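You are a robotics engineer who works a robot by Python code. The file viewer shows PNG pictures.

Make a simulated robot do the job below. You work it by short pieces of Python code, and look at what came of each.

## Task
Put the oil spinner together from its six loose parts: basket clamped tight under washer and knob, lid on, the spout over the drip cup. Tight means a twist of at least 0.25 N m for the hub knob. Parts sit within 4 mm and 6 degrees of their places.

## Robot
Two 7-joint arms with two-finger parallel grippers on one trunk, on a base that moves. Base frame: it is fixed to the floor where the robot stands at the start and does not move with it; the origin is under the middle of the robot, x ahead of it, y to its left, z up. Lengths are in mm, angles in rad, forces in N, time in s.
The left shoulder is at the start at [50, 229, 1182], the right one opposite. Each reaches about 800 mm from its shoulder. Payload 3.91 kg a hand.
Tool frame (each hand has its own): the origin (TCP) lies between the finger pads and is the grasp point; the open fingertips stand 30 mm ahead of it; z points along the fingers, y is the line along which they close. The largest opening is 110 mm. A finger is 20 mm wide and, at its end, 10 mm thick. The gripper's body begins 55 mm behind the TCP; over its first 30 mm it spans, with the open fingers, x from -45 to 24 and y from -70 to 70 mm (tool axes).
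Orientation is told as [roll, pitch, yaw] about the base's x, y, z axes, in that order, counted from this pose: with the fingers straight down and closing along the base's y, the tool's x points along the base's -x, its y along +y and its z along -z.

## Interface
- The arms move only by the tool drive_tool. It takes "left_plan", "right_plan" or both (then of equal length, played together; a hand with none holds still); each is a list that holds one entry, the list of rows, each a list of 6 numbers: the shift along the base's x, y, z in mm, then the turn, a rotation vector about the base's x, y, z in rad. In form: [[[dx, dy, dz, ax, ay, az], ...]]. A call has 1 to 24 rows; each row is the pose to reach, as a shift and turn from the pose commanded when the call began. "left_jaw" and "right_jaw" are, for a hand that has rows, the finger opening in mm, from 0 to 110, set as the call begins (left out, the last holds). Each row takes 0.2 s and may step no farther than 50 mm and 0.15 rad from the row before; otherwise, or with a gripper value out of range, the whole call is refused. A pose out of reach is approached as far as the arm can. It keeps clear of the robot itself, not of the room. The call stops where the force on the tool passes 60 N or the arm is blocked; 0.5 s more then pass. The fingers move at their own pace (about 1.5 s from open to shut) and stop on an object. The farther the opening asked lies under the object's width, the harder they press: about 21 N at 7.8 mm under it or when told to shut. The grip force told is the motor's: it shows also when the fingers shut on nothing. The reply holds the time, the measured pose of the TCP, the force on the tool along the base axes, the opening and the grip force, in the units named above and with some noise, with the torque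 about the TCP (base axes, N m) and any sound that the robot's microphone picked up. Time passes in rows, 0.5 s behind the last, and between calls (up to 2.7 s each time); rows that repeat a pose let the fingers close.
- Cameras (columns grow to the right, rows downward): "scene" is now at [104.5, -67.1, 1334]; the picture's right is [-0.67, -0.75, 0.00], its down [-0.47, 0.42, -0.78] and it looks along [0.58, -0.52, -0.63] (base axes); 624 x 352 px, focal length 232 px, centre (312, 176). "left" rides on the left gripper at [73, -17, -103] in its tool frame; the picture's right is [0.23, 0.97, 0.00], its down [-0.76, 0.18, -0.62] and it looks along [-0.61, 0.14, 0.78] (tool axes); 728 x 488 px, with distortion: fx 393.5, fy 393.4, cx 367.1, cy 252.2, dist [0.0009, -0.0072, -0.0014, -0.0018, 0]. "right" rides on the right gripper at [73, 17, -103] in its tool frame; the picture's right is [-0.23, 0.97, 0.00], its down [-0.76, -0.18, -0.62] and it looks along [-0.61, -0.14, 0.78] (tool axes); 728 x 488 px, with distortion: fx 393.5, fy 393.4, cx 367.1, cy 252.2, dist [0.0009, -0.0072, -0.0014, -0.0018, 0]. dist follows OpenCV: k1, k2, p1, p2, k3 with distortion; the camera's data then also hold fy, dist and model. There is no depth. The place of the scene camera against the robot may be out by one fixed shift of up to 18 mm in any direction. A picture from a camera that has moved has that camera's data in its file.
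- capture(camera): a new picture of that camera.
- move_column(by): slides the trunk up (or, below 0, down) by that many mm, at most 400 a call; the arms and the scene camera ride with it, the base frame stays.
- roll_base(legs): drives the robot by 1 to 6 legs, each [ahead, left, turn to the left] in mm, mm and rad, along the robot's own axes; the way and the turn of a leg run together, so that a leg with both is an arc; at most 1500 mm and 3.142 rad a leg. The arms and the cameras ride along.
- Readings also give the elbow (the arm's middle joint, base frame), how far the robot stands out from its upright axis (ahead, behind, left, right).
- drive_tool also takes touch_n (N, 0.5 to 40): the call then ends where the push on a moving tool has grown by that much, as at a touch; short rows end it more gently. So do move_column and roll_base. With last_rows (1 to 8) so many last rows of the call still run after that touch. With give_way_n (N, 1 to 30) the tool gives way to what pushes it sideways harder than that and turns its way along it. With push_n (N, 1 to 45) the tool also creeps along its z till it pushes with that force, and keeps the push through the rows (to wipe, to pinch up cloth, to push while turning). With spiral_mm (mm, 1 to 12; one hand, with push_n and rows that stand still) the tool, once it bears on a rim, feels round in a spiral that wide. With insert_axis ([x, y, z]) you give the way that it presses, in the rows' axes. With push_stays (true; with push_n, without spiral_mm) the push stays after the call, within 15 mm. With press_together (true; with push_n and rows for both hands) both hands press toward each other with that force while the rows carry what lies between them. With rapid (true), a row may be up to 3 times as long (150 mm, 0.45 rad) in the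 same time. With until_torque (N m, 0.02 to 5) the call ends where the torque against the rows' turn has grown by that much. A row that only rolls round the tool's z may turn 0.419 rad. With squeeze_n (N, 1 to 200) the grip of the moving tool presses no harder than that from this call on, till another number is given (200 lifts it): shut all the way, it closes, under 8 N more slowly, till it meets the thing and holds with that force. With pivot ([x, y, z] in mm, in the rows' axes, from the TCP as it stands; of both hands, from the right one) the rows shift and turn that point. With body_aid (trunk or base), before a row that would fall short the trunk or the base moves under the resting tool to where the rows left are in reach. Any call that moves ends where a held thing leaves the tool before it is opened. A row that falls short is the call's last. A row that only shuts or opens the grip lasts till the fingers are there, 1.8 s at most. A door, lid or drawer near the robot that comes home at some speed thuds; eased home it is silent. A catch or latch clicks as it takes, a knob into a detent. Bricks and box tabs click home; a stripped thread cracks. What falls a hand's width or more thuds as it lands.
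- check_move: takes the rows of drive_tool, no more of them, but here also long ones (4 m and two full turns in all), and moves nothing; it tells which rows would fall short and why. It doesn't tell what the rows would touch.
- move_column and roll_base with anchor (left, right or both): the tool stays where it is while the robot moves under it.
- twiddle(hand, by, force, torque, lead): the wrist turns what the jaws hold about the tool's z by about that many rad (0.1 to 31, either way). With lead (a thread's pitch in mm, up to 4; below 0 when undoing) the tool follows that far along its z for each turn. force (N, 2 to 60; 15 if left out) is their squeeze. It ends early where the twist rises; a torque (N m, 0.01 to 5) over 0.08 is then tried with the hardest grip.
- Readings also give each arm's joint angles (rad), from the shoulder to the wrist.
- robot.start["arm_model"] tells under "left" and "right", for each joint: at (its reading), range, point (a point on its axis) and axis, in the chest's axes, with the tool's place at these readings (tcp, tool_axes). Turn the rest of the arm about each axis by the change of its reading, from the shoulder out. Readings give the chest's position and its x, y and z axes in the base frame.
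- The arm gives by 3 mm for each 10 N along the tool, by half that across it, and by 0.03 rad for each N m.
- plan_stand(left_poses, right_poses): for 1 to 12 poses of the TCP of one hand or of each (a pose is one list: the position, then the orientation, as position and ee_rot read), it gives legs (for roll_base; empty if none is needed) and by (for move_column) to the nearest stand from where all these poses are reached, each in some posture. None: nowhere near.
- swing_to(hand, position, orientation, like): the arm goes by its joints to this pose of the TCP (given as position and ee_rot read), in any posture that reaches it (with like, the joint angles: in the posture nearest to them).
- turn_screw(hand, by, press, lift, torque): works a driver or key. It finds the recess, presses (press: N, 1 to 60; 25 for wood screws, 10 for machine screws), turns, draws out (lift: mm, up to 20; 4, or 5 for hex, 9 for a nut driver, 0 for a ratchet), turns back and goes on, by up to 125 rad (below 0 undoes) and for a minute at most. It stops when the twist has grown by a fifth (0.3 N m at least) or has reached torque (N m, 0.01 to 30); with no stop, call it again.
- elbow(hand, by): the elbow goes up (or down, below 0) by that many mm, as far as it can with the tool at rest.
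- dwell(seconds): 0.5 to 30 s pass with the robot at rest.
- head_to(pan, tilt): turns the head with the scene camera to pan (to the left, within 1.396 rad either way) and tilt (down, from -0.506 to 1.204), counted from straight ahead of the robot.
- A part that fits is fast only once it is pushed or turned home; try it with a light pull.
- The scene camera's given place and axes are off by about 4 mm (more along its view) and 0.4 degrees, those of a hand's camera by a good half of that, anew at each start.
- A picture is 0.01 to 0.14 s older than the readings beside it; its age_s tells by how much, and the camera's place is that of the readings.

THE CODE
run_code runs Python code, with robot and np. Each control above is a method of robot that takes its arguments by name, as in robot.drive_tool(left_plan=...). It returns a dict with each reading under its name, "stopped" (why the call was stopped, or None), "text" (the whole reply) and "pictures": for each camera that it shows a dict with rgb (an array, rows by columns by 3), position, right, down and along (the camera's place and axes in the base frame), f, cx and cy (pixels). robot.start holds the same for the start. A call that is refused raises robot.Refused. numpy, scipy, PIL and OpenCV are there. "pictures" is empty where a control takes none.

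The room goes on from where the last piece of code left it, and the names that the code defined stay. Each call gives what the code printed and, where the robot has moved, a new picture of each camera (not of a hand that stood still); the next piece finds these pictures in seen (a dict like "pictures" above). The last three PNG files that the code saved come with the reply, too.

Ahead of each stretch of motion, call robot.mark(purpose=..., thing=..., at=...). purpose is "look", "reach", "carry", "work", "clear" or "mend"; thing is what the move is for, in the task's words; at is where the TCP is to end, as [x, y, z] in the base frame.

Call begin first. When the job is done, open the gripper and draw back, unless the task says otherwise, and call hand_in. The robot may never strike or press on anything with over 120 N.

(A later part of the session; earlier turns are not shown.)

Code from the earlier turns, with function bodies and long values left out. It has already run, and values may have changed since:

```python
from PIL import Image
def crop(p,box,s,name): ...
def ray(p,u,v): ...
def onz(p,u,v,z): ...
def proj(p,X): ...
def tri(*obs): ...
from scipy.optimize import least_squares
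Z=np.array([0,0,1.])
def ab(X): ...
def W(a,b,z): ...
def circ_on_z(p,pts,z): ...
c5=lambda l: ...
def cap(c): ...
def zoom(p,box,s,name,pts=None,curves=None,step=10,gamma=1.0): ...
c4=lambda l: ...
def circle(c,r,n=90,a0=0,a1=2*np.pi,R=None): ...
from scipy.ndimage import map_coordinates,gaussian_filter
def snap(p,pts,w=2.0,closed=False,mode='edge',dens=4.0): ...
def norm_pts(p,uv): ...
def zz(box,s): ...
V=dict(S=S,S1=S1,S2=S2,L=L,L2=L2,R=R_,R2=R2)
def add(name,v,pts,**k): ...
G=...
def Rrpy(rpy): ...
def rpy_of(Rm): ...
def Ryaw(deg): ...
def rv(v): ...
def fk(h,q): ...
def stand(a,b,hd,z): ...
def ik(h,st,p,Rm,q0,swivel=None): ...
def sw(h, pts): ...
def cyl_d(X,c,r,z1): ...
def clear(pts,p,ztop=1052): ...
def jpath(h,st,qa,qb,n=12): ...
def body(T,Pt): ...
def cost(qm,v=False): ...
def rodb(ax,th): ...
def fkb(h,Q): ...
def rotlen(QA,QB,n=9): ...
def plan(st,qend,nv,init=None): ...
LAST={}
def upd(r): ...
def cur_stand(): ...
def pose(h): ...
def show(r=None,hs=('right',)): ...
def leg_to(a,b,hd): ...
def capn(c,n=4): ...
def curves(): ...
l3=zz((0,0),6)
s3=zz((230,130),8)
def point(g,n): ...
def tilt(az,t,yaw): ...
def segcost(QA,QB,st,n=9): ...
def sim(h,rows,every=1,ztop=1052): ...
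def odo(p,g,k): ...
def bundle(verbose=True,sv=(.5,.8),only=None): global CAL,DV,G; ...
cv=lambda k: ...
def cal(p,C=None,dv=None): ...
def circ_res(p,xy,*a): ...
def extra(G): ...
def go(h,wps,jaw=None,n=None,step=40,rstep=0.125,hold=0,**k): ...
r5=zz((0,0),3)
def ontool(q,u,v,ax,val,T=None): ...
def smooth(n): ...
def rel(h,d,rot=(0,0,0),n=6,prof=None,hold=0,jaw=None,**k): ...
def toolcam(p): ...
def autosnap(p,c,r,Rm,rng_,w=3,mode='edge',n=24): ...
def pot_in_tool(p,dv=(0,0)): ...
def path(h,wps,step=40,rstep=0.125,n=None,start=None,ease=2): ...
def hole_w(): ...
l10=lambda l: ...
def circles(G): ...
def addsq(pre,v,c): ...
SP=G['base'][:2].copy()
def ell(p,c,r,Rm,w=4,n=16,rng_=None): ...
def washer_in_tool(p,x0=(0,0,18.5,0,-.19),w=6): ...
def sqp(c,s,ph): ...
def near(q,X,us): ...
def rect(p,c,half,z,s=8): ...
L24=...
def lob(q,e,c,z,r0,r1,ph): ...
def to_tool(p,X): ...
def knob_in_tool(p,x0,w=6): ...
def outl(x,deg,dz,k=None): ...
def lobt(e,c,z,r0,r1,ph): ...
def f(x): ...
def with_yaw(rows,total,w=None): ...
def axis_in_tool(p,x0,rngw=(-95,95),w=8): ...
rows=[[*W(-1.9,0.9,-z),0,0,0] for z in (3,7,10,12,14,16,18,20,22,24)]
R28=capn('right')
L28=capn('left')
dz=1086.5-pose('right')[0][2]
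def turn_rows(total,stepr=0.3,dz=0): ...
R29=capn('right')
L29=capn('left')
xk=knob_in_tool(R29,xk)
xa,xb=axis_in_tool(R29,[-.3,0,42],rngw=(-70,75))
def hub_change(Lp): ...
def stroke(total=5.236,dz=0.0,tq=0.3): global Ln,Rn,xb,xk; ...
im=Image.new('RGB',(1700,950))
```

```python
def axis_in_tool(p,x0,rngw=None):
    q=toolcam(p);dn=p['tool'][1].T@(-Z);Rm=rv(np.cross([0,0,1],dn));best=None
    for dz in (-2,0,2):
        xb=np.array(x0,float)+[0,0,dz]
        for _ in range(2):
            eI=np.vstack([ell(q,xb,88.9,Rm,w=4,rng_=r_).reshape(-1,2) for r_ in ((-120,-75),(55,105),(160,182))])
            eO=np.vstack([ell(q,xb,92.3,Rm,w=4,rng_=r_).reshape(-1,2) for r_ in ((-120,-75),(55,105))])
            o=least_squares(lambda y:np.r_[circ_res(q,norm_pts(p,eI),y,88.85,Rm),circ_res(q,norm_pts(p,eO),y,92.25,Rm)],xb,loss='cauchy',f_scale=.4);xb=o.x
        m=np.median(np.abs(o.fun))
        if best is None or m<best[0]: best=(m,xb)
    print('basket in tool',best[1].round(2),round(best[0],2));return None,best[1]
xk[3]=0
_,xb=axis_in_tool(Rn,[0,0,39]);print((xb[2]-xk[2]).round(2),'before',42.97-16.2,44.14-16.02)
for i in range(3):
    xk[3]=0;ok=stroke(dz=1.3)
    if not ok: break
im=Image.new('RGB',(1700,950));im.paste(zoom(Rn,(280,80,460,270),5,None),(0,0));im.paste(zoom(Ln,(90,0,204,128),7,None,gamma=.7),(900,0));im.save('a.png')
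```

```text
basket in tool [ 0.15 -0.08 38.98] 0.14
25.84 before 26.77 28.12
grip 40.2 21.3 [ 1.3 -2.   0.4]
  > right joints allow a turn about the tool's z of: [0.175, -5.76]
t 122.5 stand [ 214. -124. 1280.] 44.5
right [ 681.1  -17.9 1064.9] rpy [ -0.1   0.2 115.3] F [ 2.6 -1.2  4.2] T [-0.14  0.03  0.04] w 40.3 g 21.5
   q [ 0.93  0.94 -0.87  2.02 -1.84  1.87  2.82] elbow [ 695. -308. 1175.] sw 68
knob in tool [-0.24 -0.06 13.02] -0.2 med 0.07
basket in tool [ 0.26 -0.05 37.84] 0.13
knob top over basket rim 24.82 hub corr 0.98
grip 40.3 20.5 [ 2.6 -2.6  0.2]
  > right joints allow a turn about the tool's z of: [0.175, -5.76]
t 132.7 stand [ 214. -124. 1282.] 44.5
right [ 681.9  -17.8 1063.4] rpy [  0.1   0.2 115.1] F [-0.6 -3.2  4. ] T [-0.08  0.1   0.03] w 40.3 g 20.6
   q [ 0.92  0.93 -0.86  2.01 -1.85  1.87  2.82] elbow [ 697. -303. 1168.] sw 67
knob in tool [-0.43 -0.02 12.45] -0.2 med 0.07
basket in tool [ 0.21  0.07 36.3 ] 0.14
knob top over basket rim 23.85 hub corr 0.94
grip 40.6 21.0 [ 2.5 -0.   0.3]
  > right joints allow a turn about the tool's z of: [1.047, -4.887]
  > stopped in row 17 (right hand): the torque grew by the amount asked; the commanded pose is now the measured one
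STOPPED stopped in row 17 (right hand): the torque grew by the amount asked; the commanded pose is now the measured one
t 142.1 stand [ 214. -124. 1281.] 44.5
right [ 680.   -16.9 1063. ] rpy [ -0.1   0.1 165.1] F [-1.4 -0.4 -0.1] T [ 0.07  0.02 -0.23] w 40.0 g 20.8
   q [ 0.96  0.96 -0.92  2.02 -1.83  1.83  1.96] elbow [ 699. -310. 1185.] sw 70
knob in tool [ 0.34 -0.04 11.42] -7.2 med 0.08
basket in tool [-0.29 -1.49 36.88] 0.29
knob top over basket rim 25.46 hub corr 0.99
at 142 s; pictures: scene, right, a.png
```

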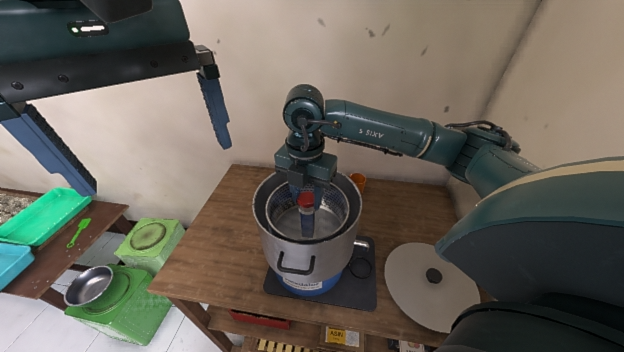

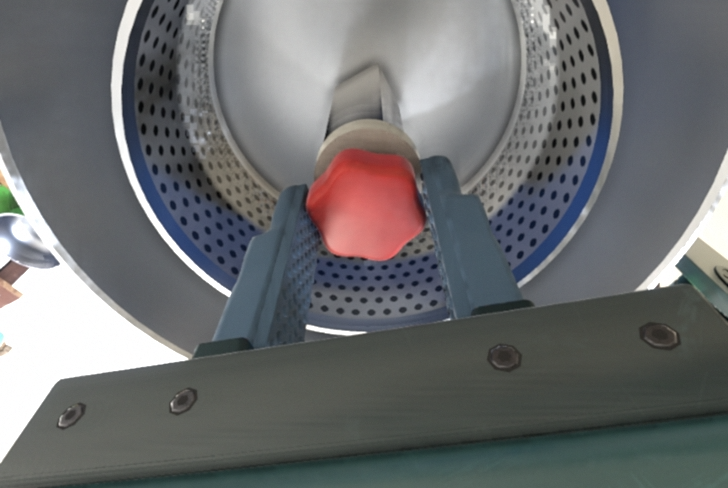

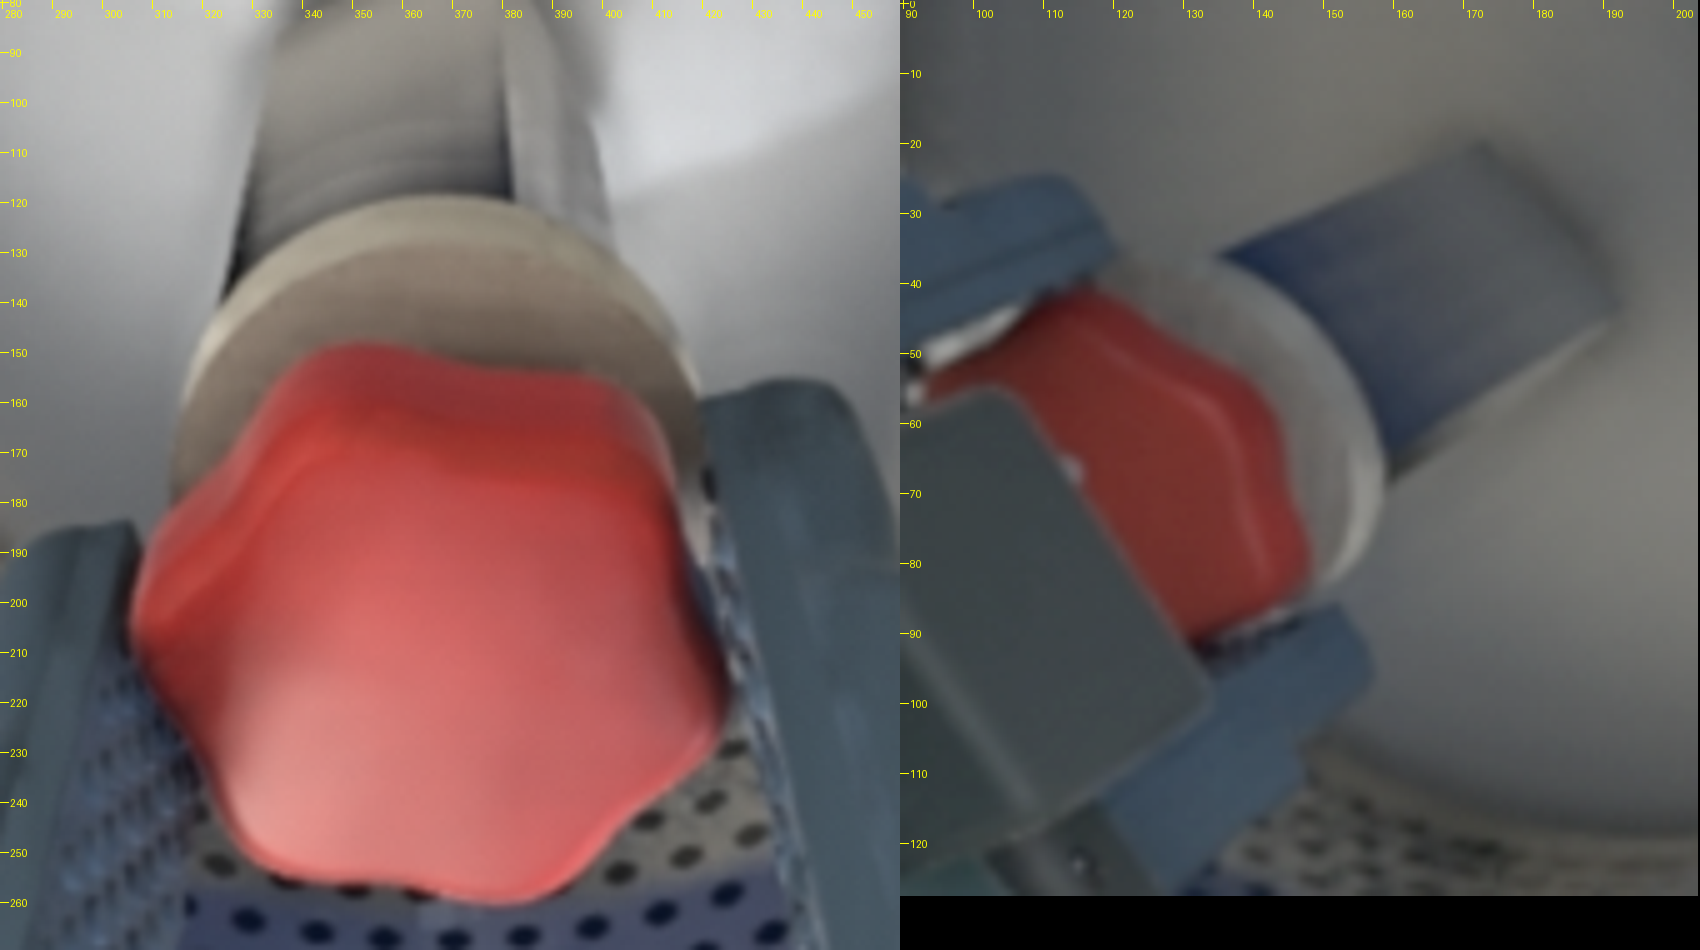

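```python
show(robot.drive_tool(right_plan=[[[0,0,0,0,0,-t] for t in (.008,.016,.024,.032,.04,.04,.04)]]))
R30=capn('right');L30=capn('left');xk=knob_in_tool(R30,xk);print(hub_change(L30))
im=Image.new('RGB',(1600,900));im.paste(zoom(Ln,(90,0,204,128),7,None,gamma=.7),(0,0));im.paste(zoom(L30,(90,0,204,128),7,None,gamma=.7),(800,0));im.save('a.png')
```

```text
> right joints allow a turn about the tool's z of: [1.047, -4.887]
t 143.6 stand [ 214. -124. 1280.] 44.5
right [ 680.1  -16.8 1063. ] rpy [  0.1   0.1 163.7] F [-2.9  0.8  0. ] T [-0.28  0.07  0.23] w 40.0 g 20.5
   q [ 1.02  0.98 -0.99  2.02 -1.8   1.79  1.99] elbow [ 700. -312. 1192.] sw 73
knob in tool [ 0.25 -0.04 11.61] -7.5 med 0.06
0.9855956854880573
at 144 s; pictures: scene, a.png
```

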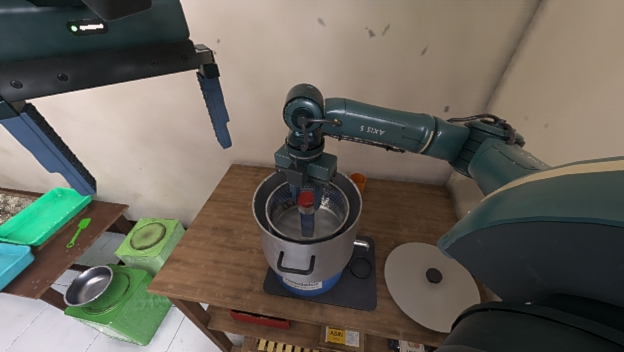

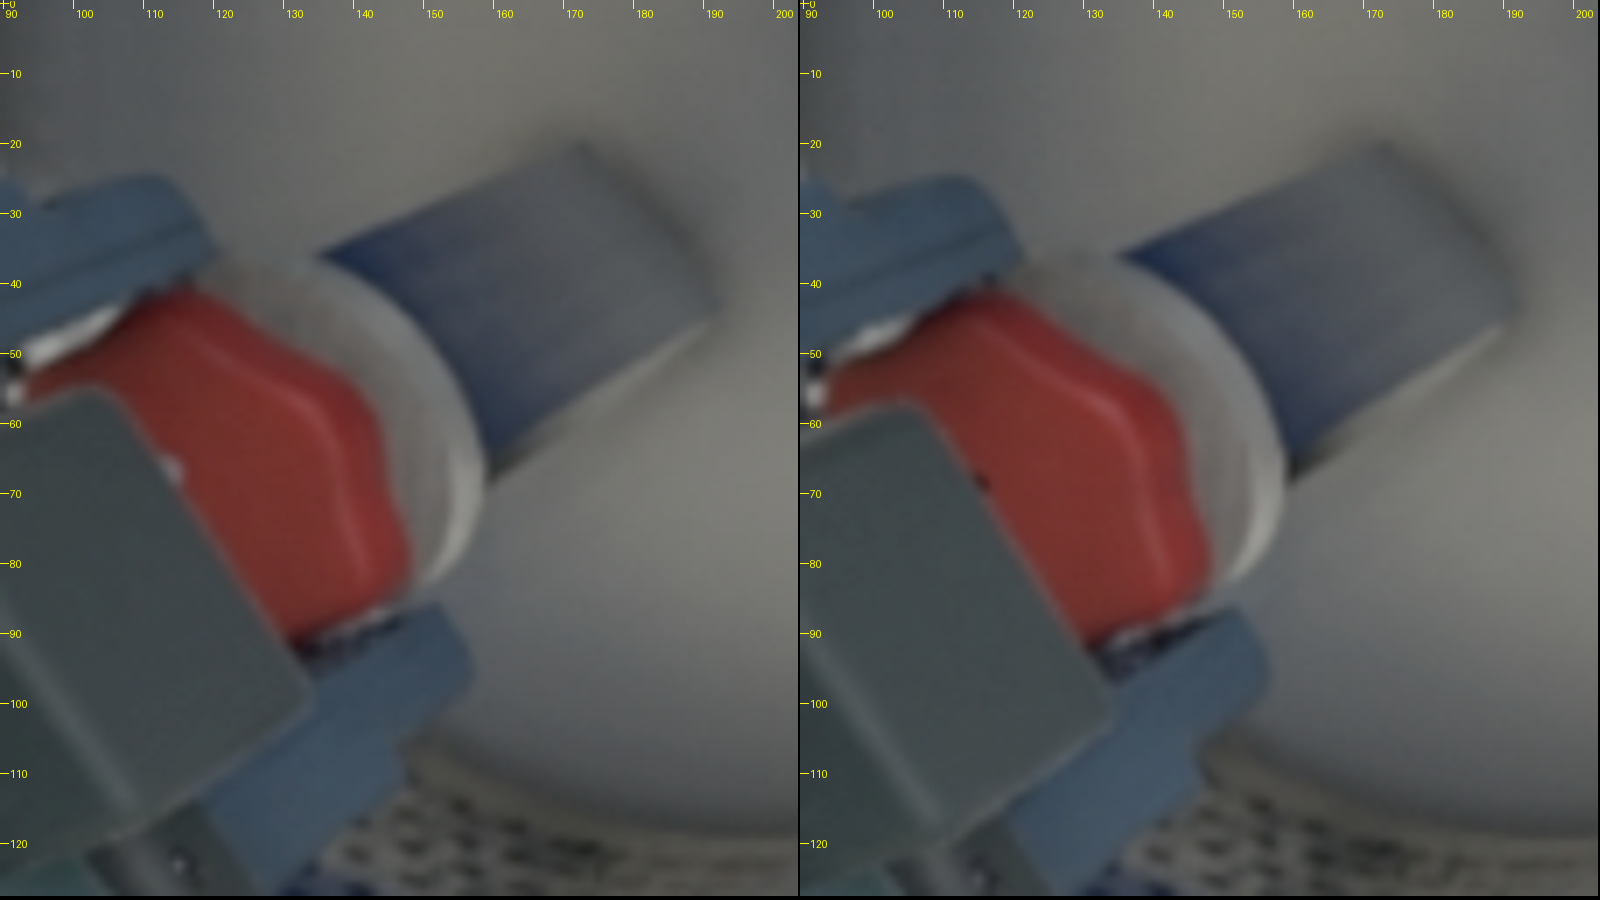

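```python
for i in range(3):
    a0=xk[3]
    show(robot.drive_tool(right_plan=[[[0,0,0,0,0,-t] for t in (.02,.045,.07,.095,.12,.14,.14,.14)]]))
    R31=capn('right');L31=capn('left');xk=knob_in_tool(R31,xk);print('hub',hub_change(L31))
    if LAST['right_wrist_torque'][2]>0.40 or abs(xk[3]-a0)>0.09 or LAST['stopped']: break
im=Image.new('RGB',(1600,900));im.paste(zoom(L30,(90,0,204,128),7,None,gamma=.7),(0,0));im.paste(zoom(L31,(90,0,204,128),7,None,gamma=.7),(800,0));im.save('a.png')
```

```text
> right joints allow a turn about the tool's z of: [0.873, -5.061]
t 145.3 stand [ 214. -124. 1280.] 44.5
right [ 680.2  -16.8 1063. ] rpy [  0.    0.1 155.9] F [0.8 0.1 0.3] T [0.04 0.01 0.39] w 40.0 g 20.8
   q [ 1.01  0.98 -0.98  2.02 -1.8   1.8   2.13] elbow [ 700. -312. 1188.] sw 72
knob in tool [ 0.1  -0.02 11.6 ] -8.4 med 0.04
hub 0.9865020472806296
  > right joints allow a turn about the tool's z of: [0.698, -5.236]
t 147.0 stand [ 214. -124. 1280.] 44.5
right [ 680.   -16.6 1062.6] rpy [  0.    0.1 147.9] F [-0.2 -0.6 -0.2] T [-0.03  0.05  0.48] w 40.1 g 20.5
   q [ 1.    0.97 -0.97  2.02 -1.81  1.8   2.27] elbow [ 700. -311. 1188.] sw 72
knob in tool [ 0.9  -0.01 11.58] -13.0 med 0.05
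hub 0.989706762602505
at 147 s; pictures: scene, right, a.png
```

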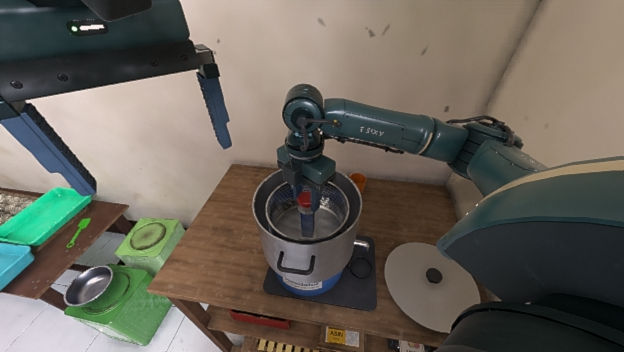

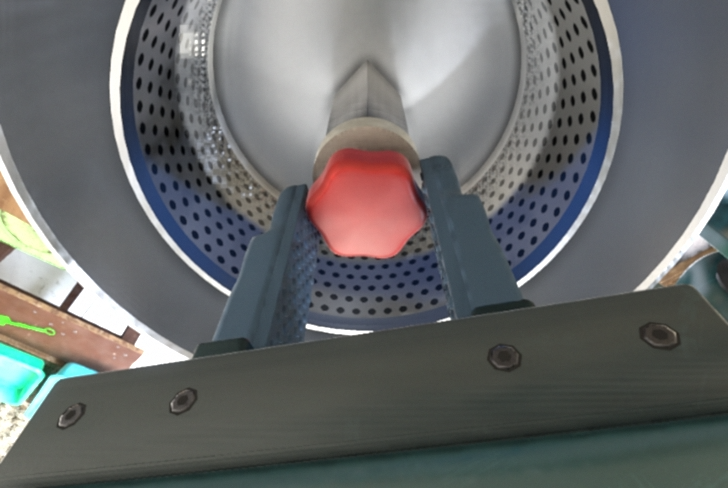

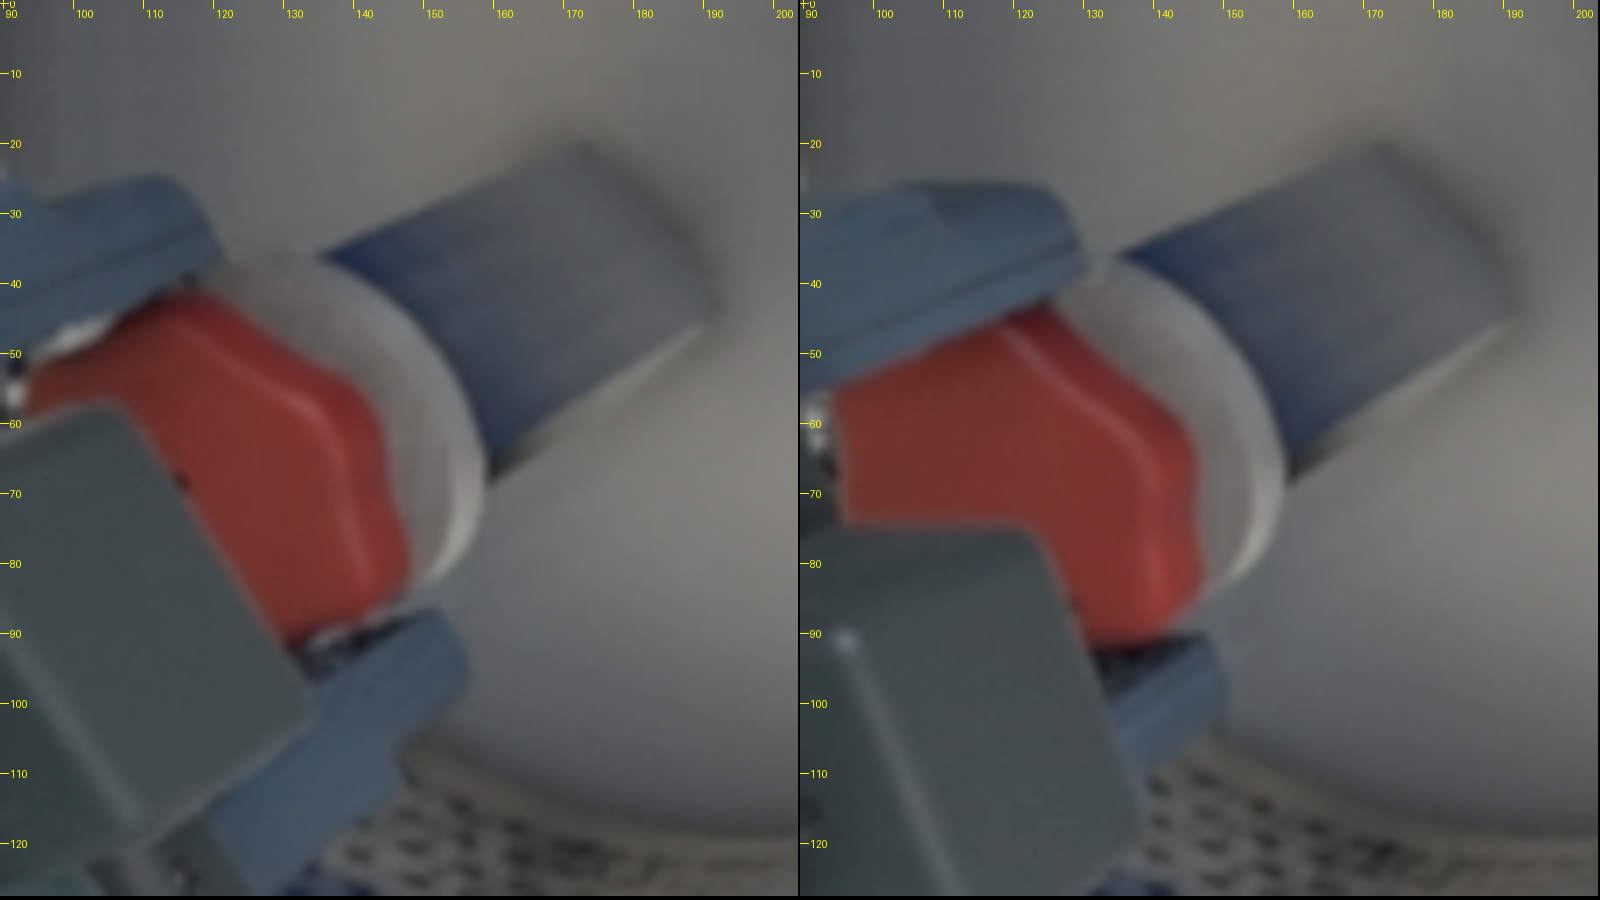

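```python
def Rcup(az,t=50): return tilt(az,t,az+180)
print(ab(Rcup(30)[:,2]),ab(Rcup(30)[:,0]))
q0=np.array(LAST['right_joint angles'])
for a0,b0,hd in [(214,40,32),(214,60,25),(190,40,30)]:
    st=stand(a0,b0,hd,1280);print('stand',a0,b0,hd)
    for n,p,Rm in [('lidhi',W(673,-348,1120),Ryaw(150)),('lid',W(673,-348,843),Ryaw(150)),('on',W(682,-18,1110),Ryaw(150)),('cup',W(986,-144,830)-10*Rcup(35)[:,2],Rcup(35)),('ring',W(682,-166,836)-10*Rcup(72)[:,2],Rcup(72))]:
        for s_ in (65,95):
            q,e,pts=ik('right',st,p,Rm,q0,s_)
            print('  ',n,round(sw('right',pts)),round(e,1),q.round(2),ab(pts[3]).round(0),list(clear(pts,p).values()))
# spout's lowest point from earlier pictures
print([ (ab(x),e) for x,e in [tri((cv('R5'),*r5([(1280,268)])[0]),(cv('S3'),*s3([(481,803)])[0]),(cv('L3'),*l3([(780,215)])[0]))]])
S31=capn('scene');zoom(cal(S31),(330,215,480,335),8,'a.png',gamma=.7)
```

```text
[ 0.663  0.383 -0.643] [0.557 0.321 0.766]
stand 214 40 32
   lidhi 65 0.0 [ 2.12  2.17 -1.72  1.97 -1.74  1.98  0.88] [ 406. -425. 1194.] [259, 377, 80]
   lidhi 95 0.0 [ 1.37  2.18 -1.39  1.97 -1.46  1.55  0.89] [ 386. -436. 1315.] [259, 377, 69]
   lid 124 0.5 [ 1.74  1.85 -2.55  1.65 -1.72  0.77  0.97] [ 479. -420. 1251.] [215, 338, 85]
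   lid 124 0.2 [ 1.74  1.84 -2.55  1.65 -1.72  0.76  0.98] [ 479. -420. 1252.] [215, 338, 85]
   on 65 0.0 [ 0.79  1.07 -0.58  2.16 -1.72  1.99  1.96] [ 625. -288. 1181.] [134, 217, 217]
   on 95 0.0 [ 1.91  1.25 -1.89  2.16 -1.48  1.52  1.97] [ 625. -313. 1313.] [134, 217, 192]
   cup 123 0.4 [ 0.88  0.95 -1.7   0.67 -2.84 -0.33  1.32] [ 633. -253. 1154.] [128, 192, 247]
   cup 123 0.2 [ 0.89  0.95 -1.7   0.67 -2.84 -0.33  1.32] [ 633. -252. 1154.] [128, 192, 247]
   ring 138 0.2 [-0.78  1.41 -0.29  1.64 -2.84 -0.46  0.55] [ 518. -400. 1227.] [97, 284, 105]
   ring 138 0.1 [-0.78  1.41 -0.29  1.64 -2.84 -0.46  0.55] [ 518. -400. 1227.] [97, 284, 105]
stand 214 60 25
   lidhi 65 0.0 [ 2.31  2.01 -1.93  1.9  -1.76  1.97  0.86] [ 404. -422. 1197.] [259, 377, 83]
   lidhi 95 0.0 [ 1.28  1.99 -1.3   1.9  -1.46  1.54  0.88] [ 385. -434. 1317.] [259, 377, 71]
   lid 130 0.3 [ 1.67  1.61 -2.55  1.58 -1.58  0.7   0.94] [ 489. -407. 1263.] [215, 338, 98]
   lid 130 0.2 [ 1.67  1.61 -2.55  1.58 -1.58  0.7   0.94] [ 489. -407. 1264.] [215, 338, 98]
   on 65 0.0 [ 0.95  0.98 -0.74  2.08 -1.74  1.98  1.89] [ 606. -285. 1184.] [134, 217, 220]
   on 95 0.0 [ 1.81  1.12 -1.79  2.08 -1.48  1.52  1.9 ] [ 606. -309. 1312.] [134, 217, 196]
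   cup 65 0.0 [ 0.75  0.65 -0.67  0.36 -1.1   0.57 -1.36] [ 598. -209. 1104.] [93, 188, 273]
   cup 95 0.0 [ 0.84  0.7  -1.24  0.36 -0.47  0.5  -1.49] [ 607. -214. 1119.] [100, 188, 272]
   ring 138 0.2 [ 0.45  1.44 -1.51  1.57 -2.84 -0.49  0.6 ] [ 510. -391. 1226.] [97, 284, 114]
   ring 138 0.1 [ 0.46  1.44 -1.52  1.57 -2.84 -0.49  0.6 ] [ 510. -391. 1226.] [97, 284, 114]
stand 190 40 30
   lidhi 65 0.0 [ 2.23  2.05 -1.84  1.89 -1.76  1.97  0.88] [ 406. -427. 1198.] [259, 377, 78]
   lidhi 96 0.0 [ 1.3   2.05 -1.32  1.89 -1.45  1.53  0.9 ] [ 387. -439. 1319.] [259, 377, 66]
   lid 130 0.3 [ 1.68  1.67 -2.55  1.56 -1.58  0.71  0.95] [ 487. -410. 1261.] [215, 338, 95]
   lid 130 0.2 [ 1.68  1.67 -2.55  1.56 -1.58  0.71  0.95] [ 487. -410. 1261.] [215, 338, 95]
   on 65 0.0 [ 0.9   1.02 -0.68  2.04 -1.75  1.97  1.87] [ 602. -284. 1186.] [134, 217, 221]
   on 95 0.0 [ 1.84  1.18 -1.82  2.04 -1.48  1.52  1.89] [ 603. -308. 1312.] [134, 217, 197]
   cup 65 1.6 [ 0.81  0.59  0.04  0.13 -1.68  0.66 -1.49] [ 608. -183. 1117.] [68, 179, 274]
   cup 95 1.6 [ 0.81  0.59  0.04  0.13 -1.68  0.66 -1.49] [ 608. -183. 1117.] [68, 179, 274]
   ring 137 0.2 [-0.05  1.45 -0.99  1.56 -2.84 -0.48  0.62] [ 508. -394. 1224.] [97, 284, 111]
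   ring 137 0.1 [-0.05  1.45 -1.    1.56 -2.84 -0.48  0.62] [ 508. -394. 1224.] [97, 284, 111]
[(array([799.428, 231.877, 786.5  ]), [1.6, 1.5, 0.1])]
at 147 s; pictures: a.png
```

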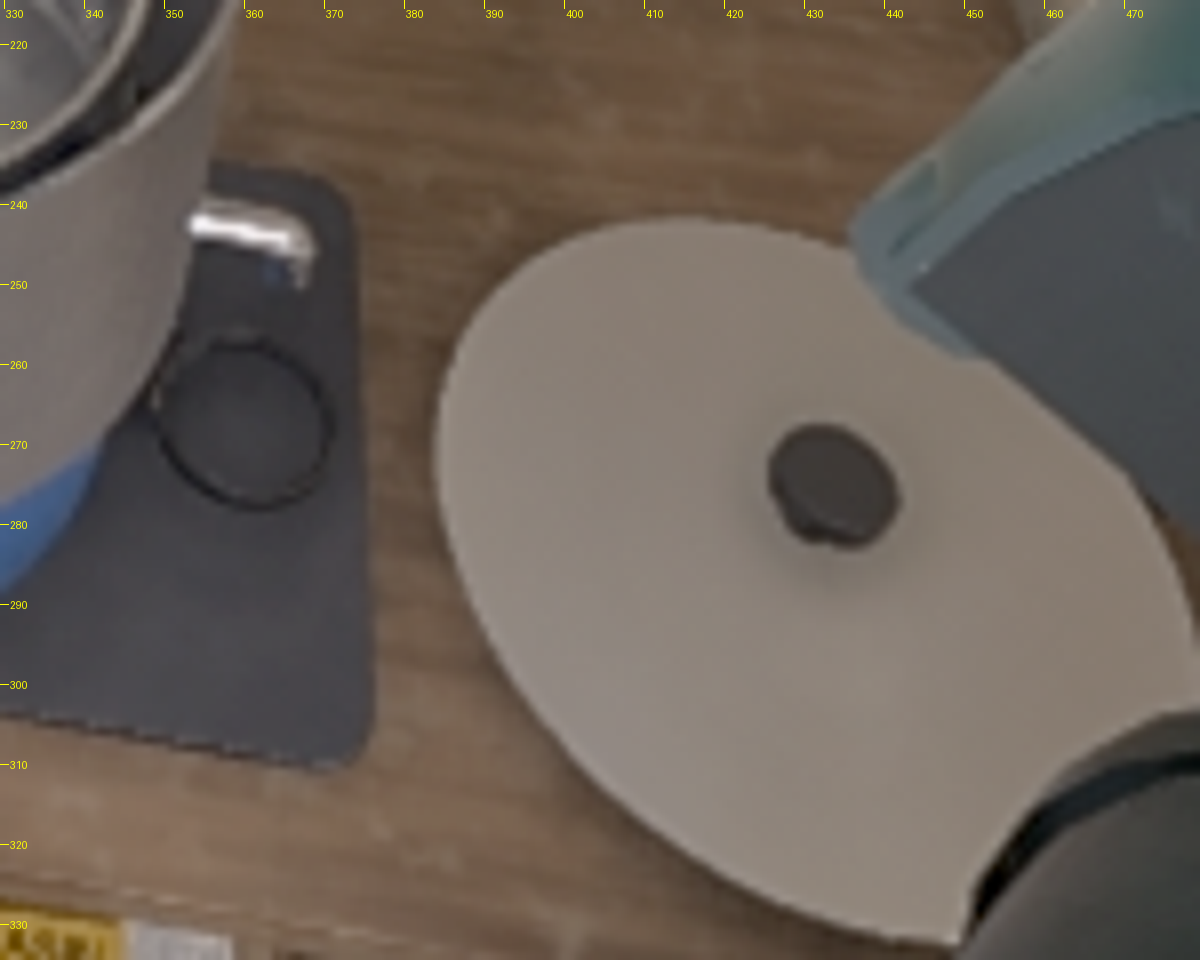

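```python
def simall(st,q,start,legs):
    for name,wps in legs:
        rows=path('right',wps,start=start);p0,R_0=start;mx=0;cl=[];em=0
        for rw in rows:
            qn,e,pts=ik('right',st,p0+rw[:3],rv(rw[3:])@R_0,q);mx=max(mx,np.abs(qn-q).max());q=qn;em=max(em,e);cl.append(list(clear(pts,p0+rw[:3],1070).values()))
        start=(p0+rw[:3],rv(rw[3:])@R_0)
        print('  ',name,len(rows),'err',round(em,1),'dq',round(mx,2),q.round(2),ab(pts[3]).round(0),round(sw('right',pts)),np.min(cl,0))
Rl=Ryaw(138)
for a0,b0,hd,z in [(214,50,35,1280),(214,50,35,1190),(214,70,25,1190),(214,35,45,1280)]:
    st=stand(a0,b0,hd,z);print('stand',a0,b0,hd,z)
    zc=z-1280;p0=st[0]+st[1]@(cur_stand()[1].T@(W(681,-17,1125-zc)-cur_stand()[0]));Rl=Ryaw(148+hd-44.5)
    q=ik('right',st,p0,Rl,q0,75)[0]
    Ra,Rb=Rcup(50),Rcup(75);pc_=W(986,-144,830)-10*Ra[:,2];pr=W(682,-165.5,836)-10*Rb[:,2]
    simall(st,q,(p0,Rl),[('tolid',[(W(675,-240,1100),None),(W(673,-348,950),None),(W(673,-348,843),None)]),
      ('lidon',[(W(675,-320,1050),None),(W(680,-240,1135),None),(W(682,-18,1125),None)]),
      ('tocup',[(W(700,-50,1160),None),(W(850,-200,1100),Rcup(40,20)),(pc_-Ra[:,2]*80,Ra),(pc_,None)]),
      ('toring',[(W(860,-200,870),Rcup(62)),(pr+W(0,-50,18),Rb),(pr,None)])])
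```

```text
stand 214 50 35 1280
   tolid 18 err 0.0 dq 0.19 [ 0.65  1.74 -1.8   1.63 -1.38  0.44  1.08] [ 544. -375. 1303.] 150 [122 223 102]
   lidon 16 err 0.0 dq 0.26 [-0.31  2.18  0.17  2.2  -1.18  1.1   2.02] [ 592. -274. 1445.] 124 [131 228 121]
   tocup 23 err 2.7 dq 0.37 [ 0.74  0.79 -0.98  0.13 -0.5   0.87 -1.76] [ 640. -186. 1117.] 144 [ 72 188 132]
   toring 12 err 0.0 dq 0.26 [-0.04  1.54 -1.24  1.59  0.68  0.63 -2.89] [ 568. -359. 1252.] 156 [ 97 214 133]
stand 214 50 35 1190
   tolid 18 err 0.0 dq 0.16 [ 1.01  2.01 -1.83  1.82 -1.5   0.77  1.08] [ 469. -403. 1247.] 131 [122 223  89]
   lidon 16 err 0.0 dq 0.24 [-0.11  2.22  0.24  2.12 -0.96  1.32  1.92] [ 560. -285. 1378.] 121 [131 228  97]
   tocup 23 err 0.0 dq 0.34 [ 0.73  1.2  -1.19  0.85 -0.46  0.61 -1.44] [ 623. -288. 1100.] 106 [142 188 130]
   toring 12 err 0.0 dq 0.21 [ 0.53  1.82 -1.68  1.86  0.5   0.56 -2.68] [ 536. -377. 1239.] 150 [ 97 223 120]
stand 214 70 25 1190
   tolid 16 err 0.0 dq 0.16 [ 1.02  1.81 -1.68  1.75 -1.55  0.91  1.26] [ 444. -413. 1216.] 122 [124 223  82]
   lidon 16 err 0.0 dq 0.23 [-0.39  2.33  0.5   2.   -0.94  1.29  2.01] [ 539. -273. 1386.] 125 [131 228  87]
   tocup 24 err 85.3 dq 0.86 [-1.13  2.29  0.    1.3   1.14  0.41 -2.28] [ 630. -246. 1259.] 160 [130 175 132]
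   toring 12 err 76.6 dq 0.28 [-0.65  1.86 -0.51  1.78  0.65  0.62 -2.72] [ 539. -362. 1243.] 154 [ 97 182 141]
stand 214 35 45 1280
   tolid 19 err 0.0 dq 0.2 [ 1.1   1.92 -2.32  1.66 -1.36  0.38  0.86] [ 558. -364. 1310.] 154 [120 228 108]
   lidon 16 err 0.0 dq 0.26 [ 0.1   2.16 -0.27  2.31 -1.2   1.08  1.87] [ 598. -274. 1449.] 124 [131 228 132]
   tocup 22 err 0.0 dq 0.76 [ 0.87  1.08 -2.31  0.53  1.03  0.8  -2.13] [ 679. -201. 1167.] 168 [107 187 137]
   toring 12 err 13.1 dq 0.17 [ 1.1   1.65 -2.55  1.62  0.85  0.75 -2.98] [ 616. -325. 1271.] 170 [ 96 204 143]
at 147 s; pictures: none, as the robot has not moved
```

```python
robot.mark(purpose='clear',thing='hub knob',at=W(680,-17,1110).tolist())
show(robot.drive_tool(right_plan=[[[0,0,z,0,0,0] for z in (0,0,0,12,34,48)]],right_jaw=62))
R32=capn('right');L32=capn('left')
im=Image.new('RGB',(1700,950));im.paste(zoom(R32,(280,50,460,240),5,None),(0,0));im.paste(zoom(L32,(80,0,194,128),7,None,gamma=.7),(900,0));im.save('a.png')
LD=G['lid'][:2].copy()
robot.mark(purpose='reach',thing='lid',at=W(*LD,843).tolist())
show(robot.roll_base(legs=[leg_to(214,50,35)]))
rows=path('right',[(W(675,-240,1104),None),(W(*LD,1000),Ryaw(140))])
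sim('right',rows,4);ck=robot.check_move(right_plan=[rows])['text'];print(ck)
if ck.startswith('every') and LAST['stopped'] is None:
    show(robot.drive_tool(right_plan=[rows]))
    if LAST['stopped'] is None:
        show(robot.move_column(by=-85))
        R33=capn('right');V['R33']=R33;cc=circles(G)
        zoom(cal(R33),(100,0,660,360),3,'b.png',curves=[circle(*cc['lid']),circle(*cc['lidknob'],30)],step=20,gamma=.7)
```

```text
> right joints allow a turn about the tool's z of: [0.698, -5.236]
t 149.3 stand [ 214. -124. 1280.] 44.5
right [ 680.3  -18.1 1110.7] rpy [  0.    0.2 146.9] F [ 0.   0.7 -0.7] T [ 0.02 -0.01 -0.02] w 62.4 g 0.0
   q [ 1.21  1.   -1.06  2.02 -1.66  1.83  2.32] elbow [ 709. -306. 1224.] sw 75
t 151.4 stand [ 214.   54. 1280.] 34.9
right [ 690.2   78.2 1110.7] rpy [ -0.1   0.2 137.3] F [ 0.2  0.2 -0.2] T [-0.01 -0.02  0.  ] w 62.4 g 0.1
   q [ 1.21  1.   -1.06  2.02 -1.66  1.83  2.32] elbow [ 671. -212. 1224.] sw 74
0 [ 689.   63. 1111.] 0.0 [ 1.19  1.05 -1.05  2.06 -1.65  1.82  2.31] E [ 666. -228. 1228.] sw 75 [135, 217, 277]
4 [ 681.  -92. 1109.] 0.0 [ 0.9   1.69 -0.87  2.26 -1.5   1.55  1.95] E [ 555. -365. 1304.] sw 93 [133, 222, 140]
8 [ 675. -235. 1104.] 0.0 [ 0.95  2.17 -1.18  2.18 -1.37  1.27  1.41] E [ 436. -397. 1379.] sw 110 [164, 286, 108]
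12 [ 673. -340. 1012.] 0.0 [ 0.9   2.17 -1.57  1.94 -1.39  0.93  1.02] E [ 437. -397. 1379.] sw 126 [210, 336, 108]
13 [ 673. -348. 1000.] 0.0 [ 0.9   2.15 -1.6   1.9  -1.38  0.89  0.99] E [ 442. -397. 1376.] sw 128 [217, 342, 108]
every row is in reach
  > right joints allow a turn about the tool's z of: [1.92, -4.014]
t 154.6 stand [ 214.   54. 1280.] 34.8
right [ 672.4 -351.1  998.9] rpy [ -0.1  -0.2 139.6] F [-0.4  0.7 -0.5] T [ 0.01  0.   -0.02] w 62.4 g 0.0
   q [ 1.11  2.16 -1.7   1.89 -1.47  1.01  1.  ] elbow [ 423. -407. 1346.] sw 120
t 156.2 stand [ 214.   54. 1194.] 34.8
right [ 673.6 -350.8  915.1] rpy [  0.   -0.1 140.2] F [ 0.6 -0.6  0.9] T [0.   0.   0.06] w 62.4 g 0.0
   q [ 1.12  2.16 -1.7   1.9  -1.48  1.02  1.  ] elbow [ 421. -409. 1261.] sw 119
at 156 s; pictures: scene, right, left, a.png, b.png
```

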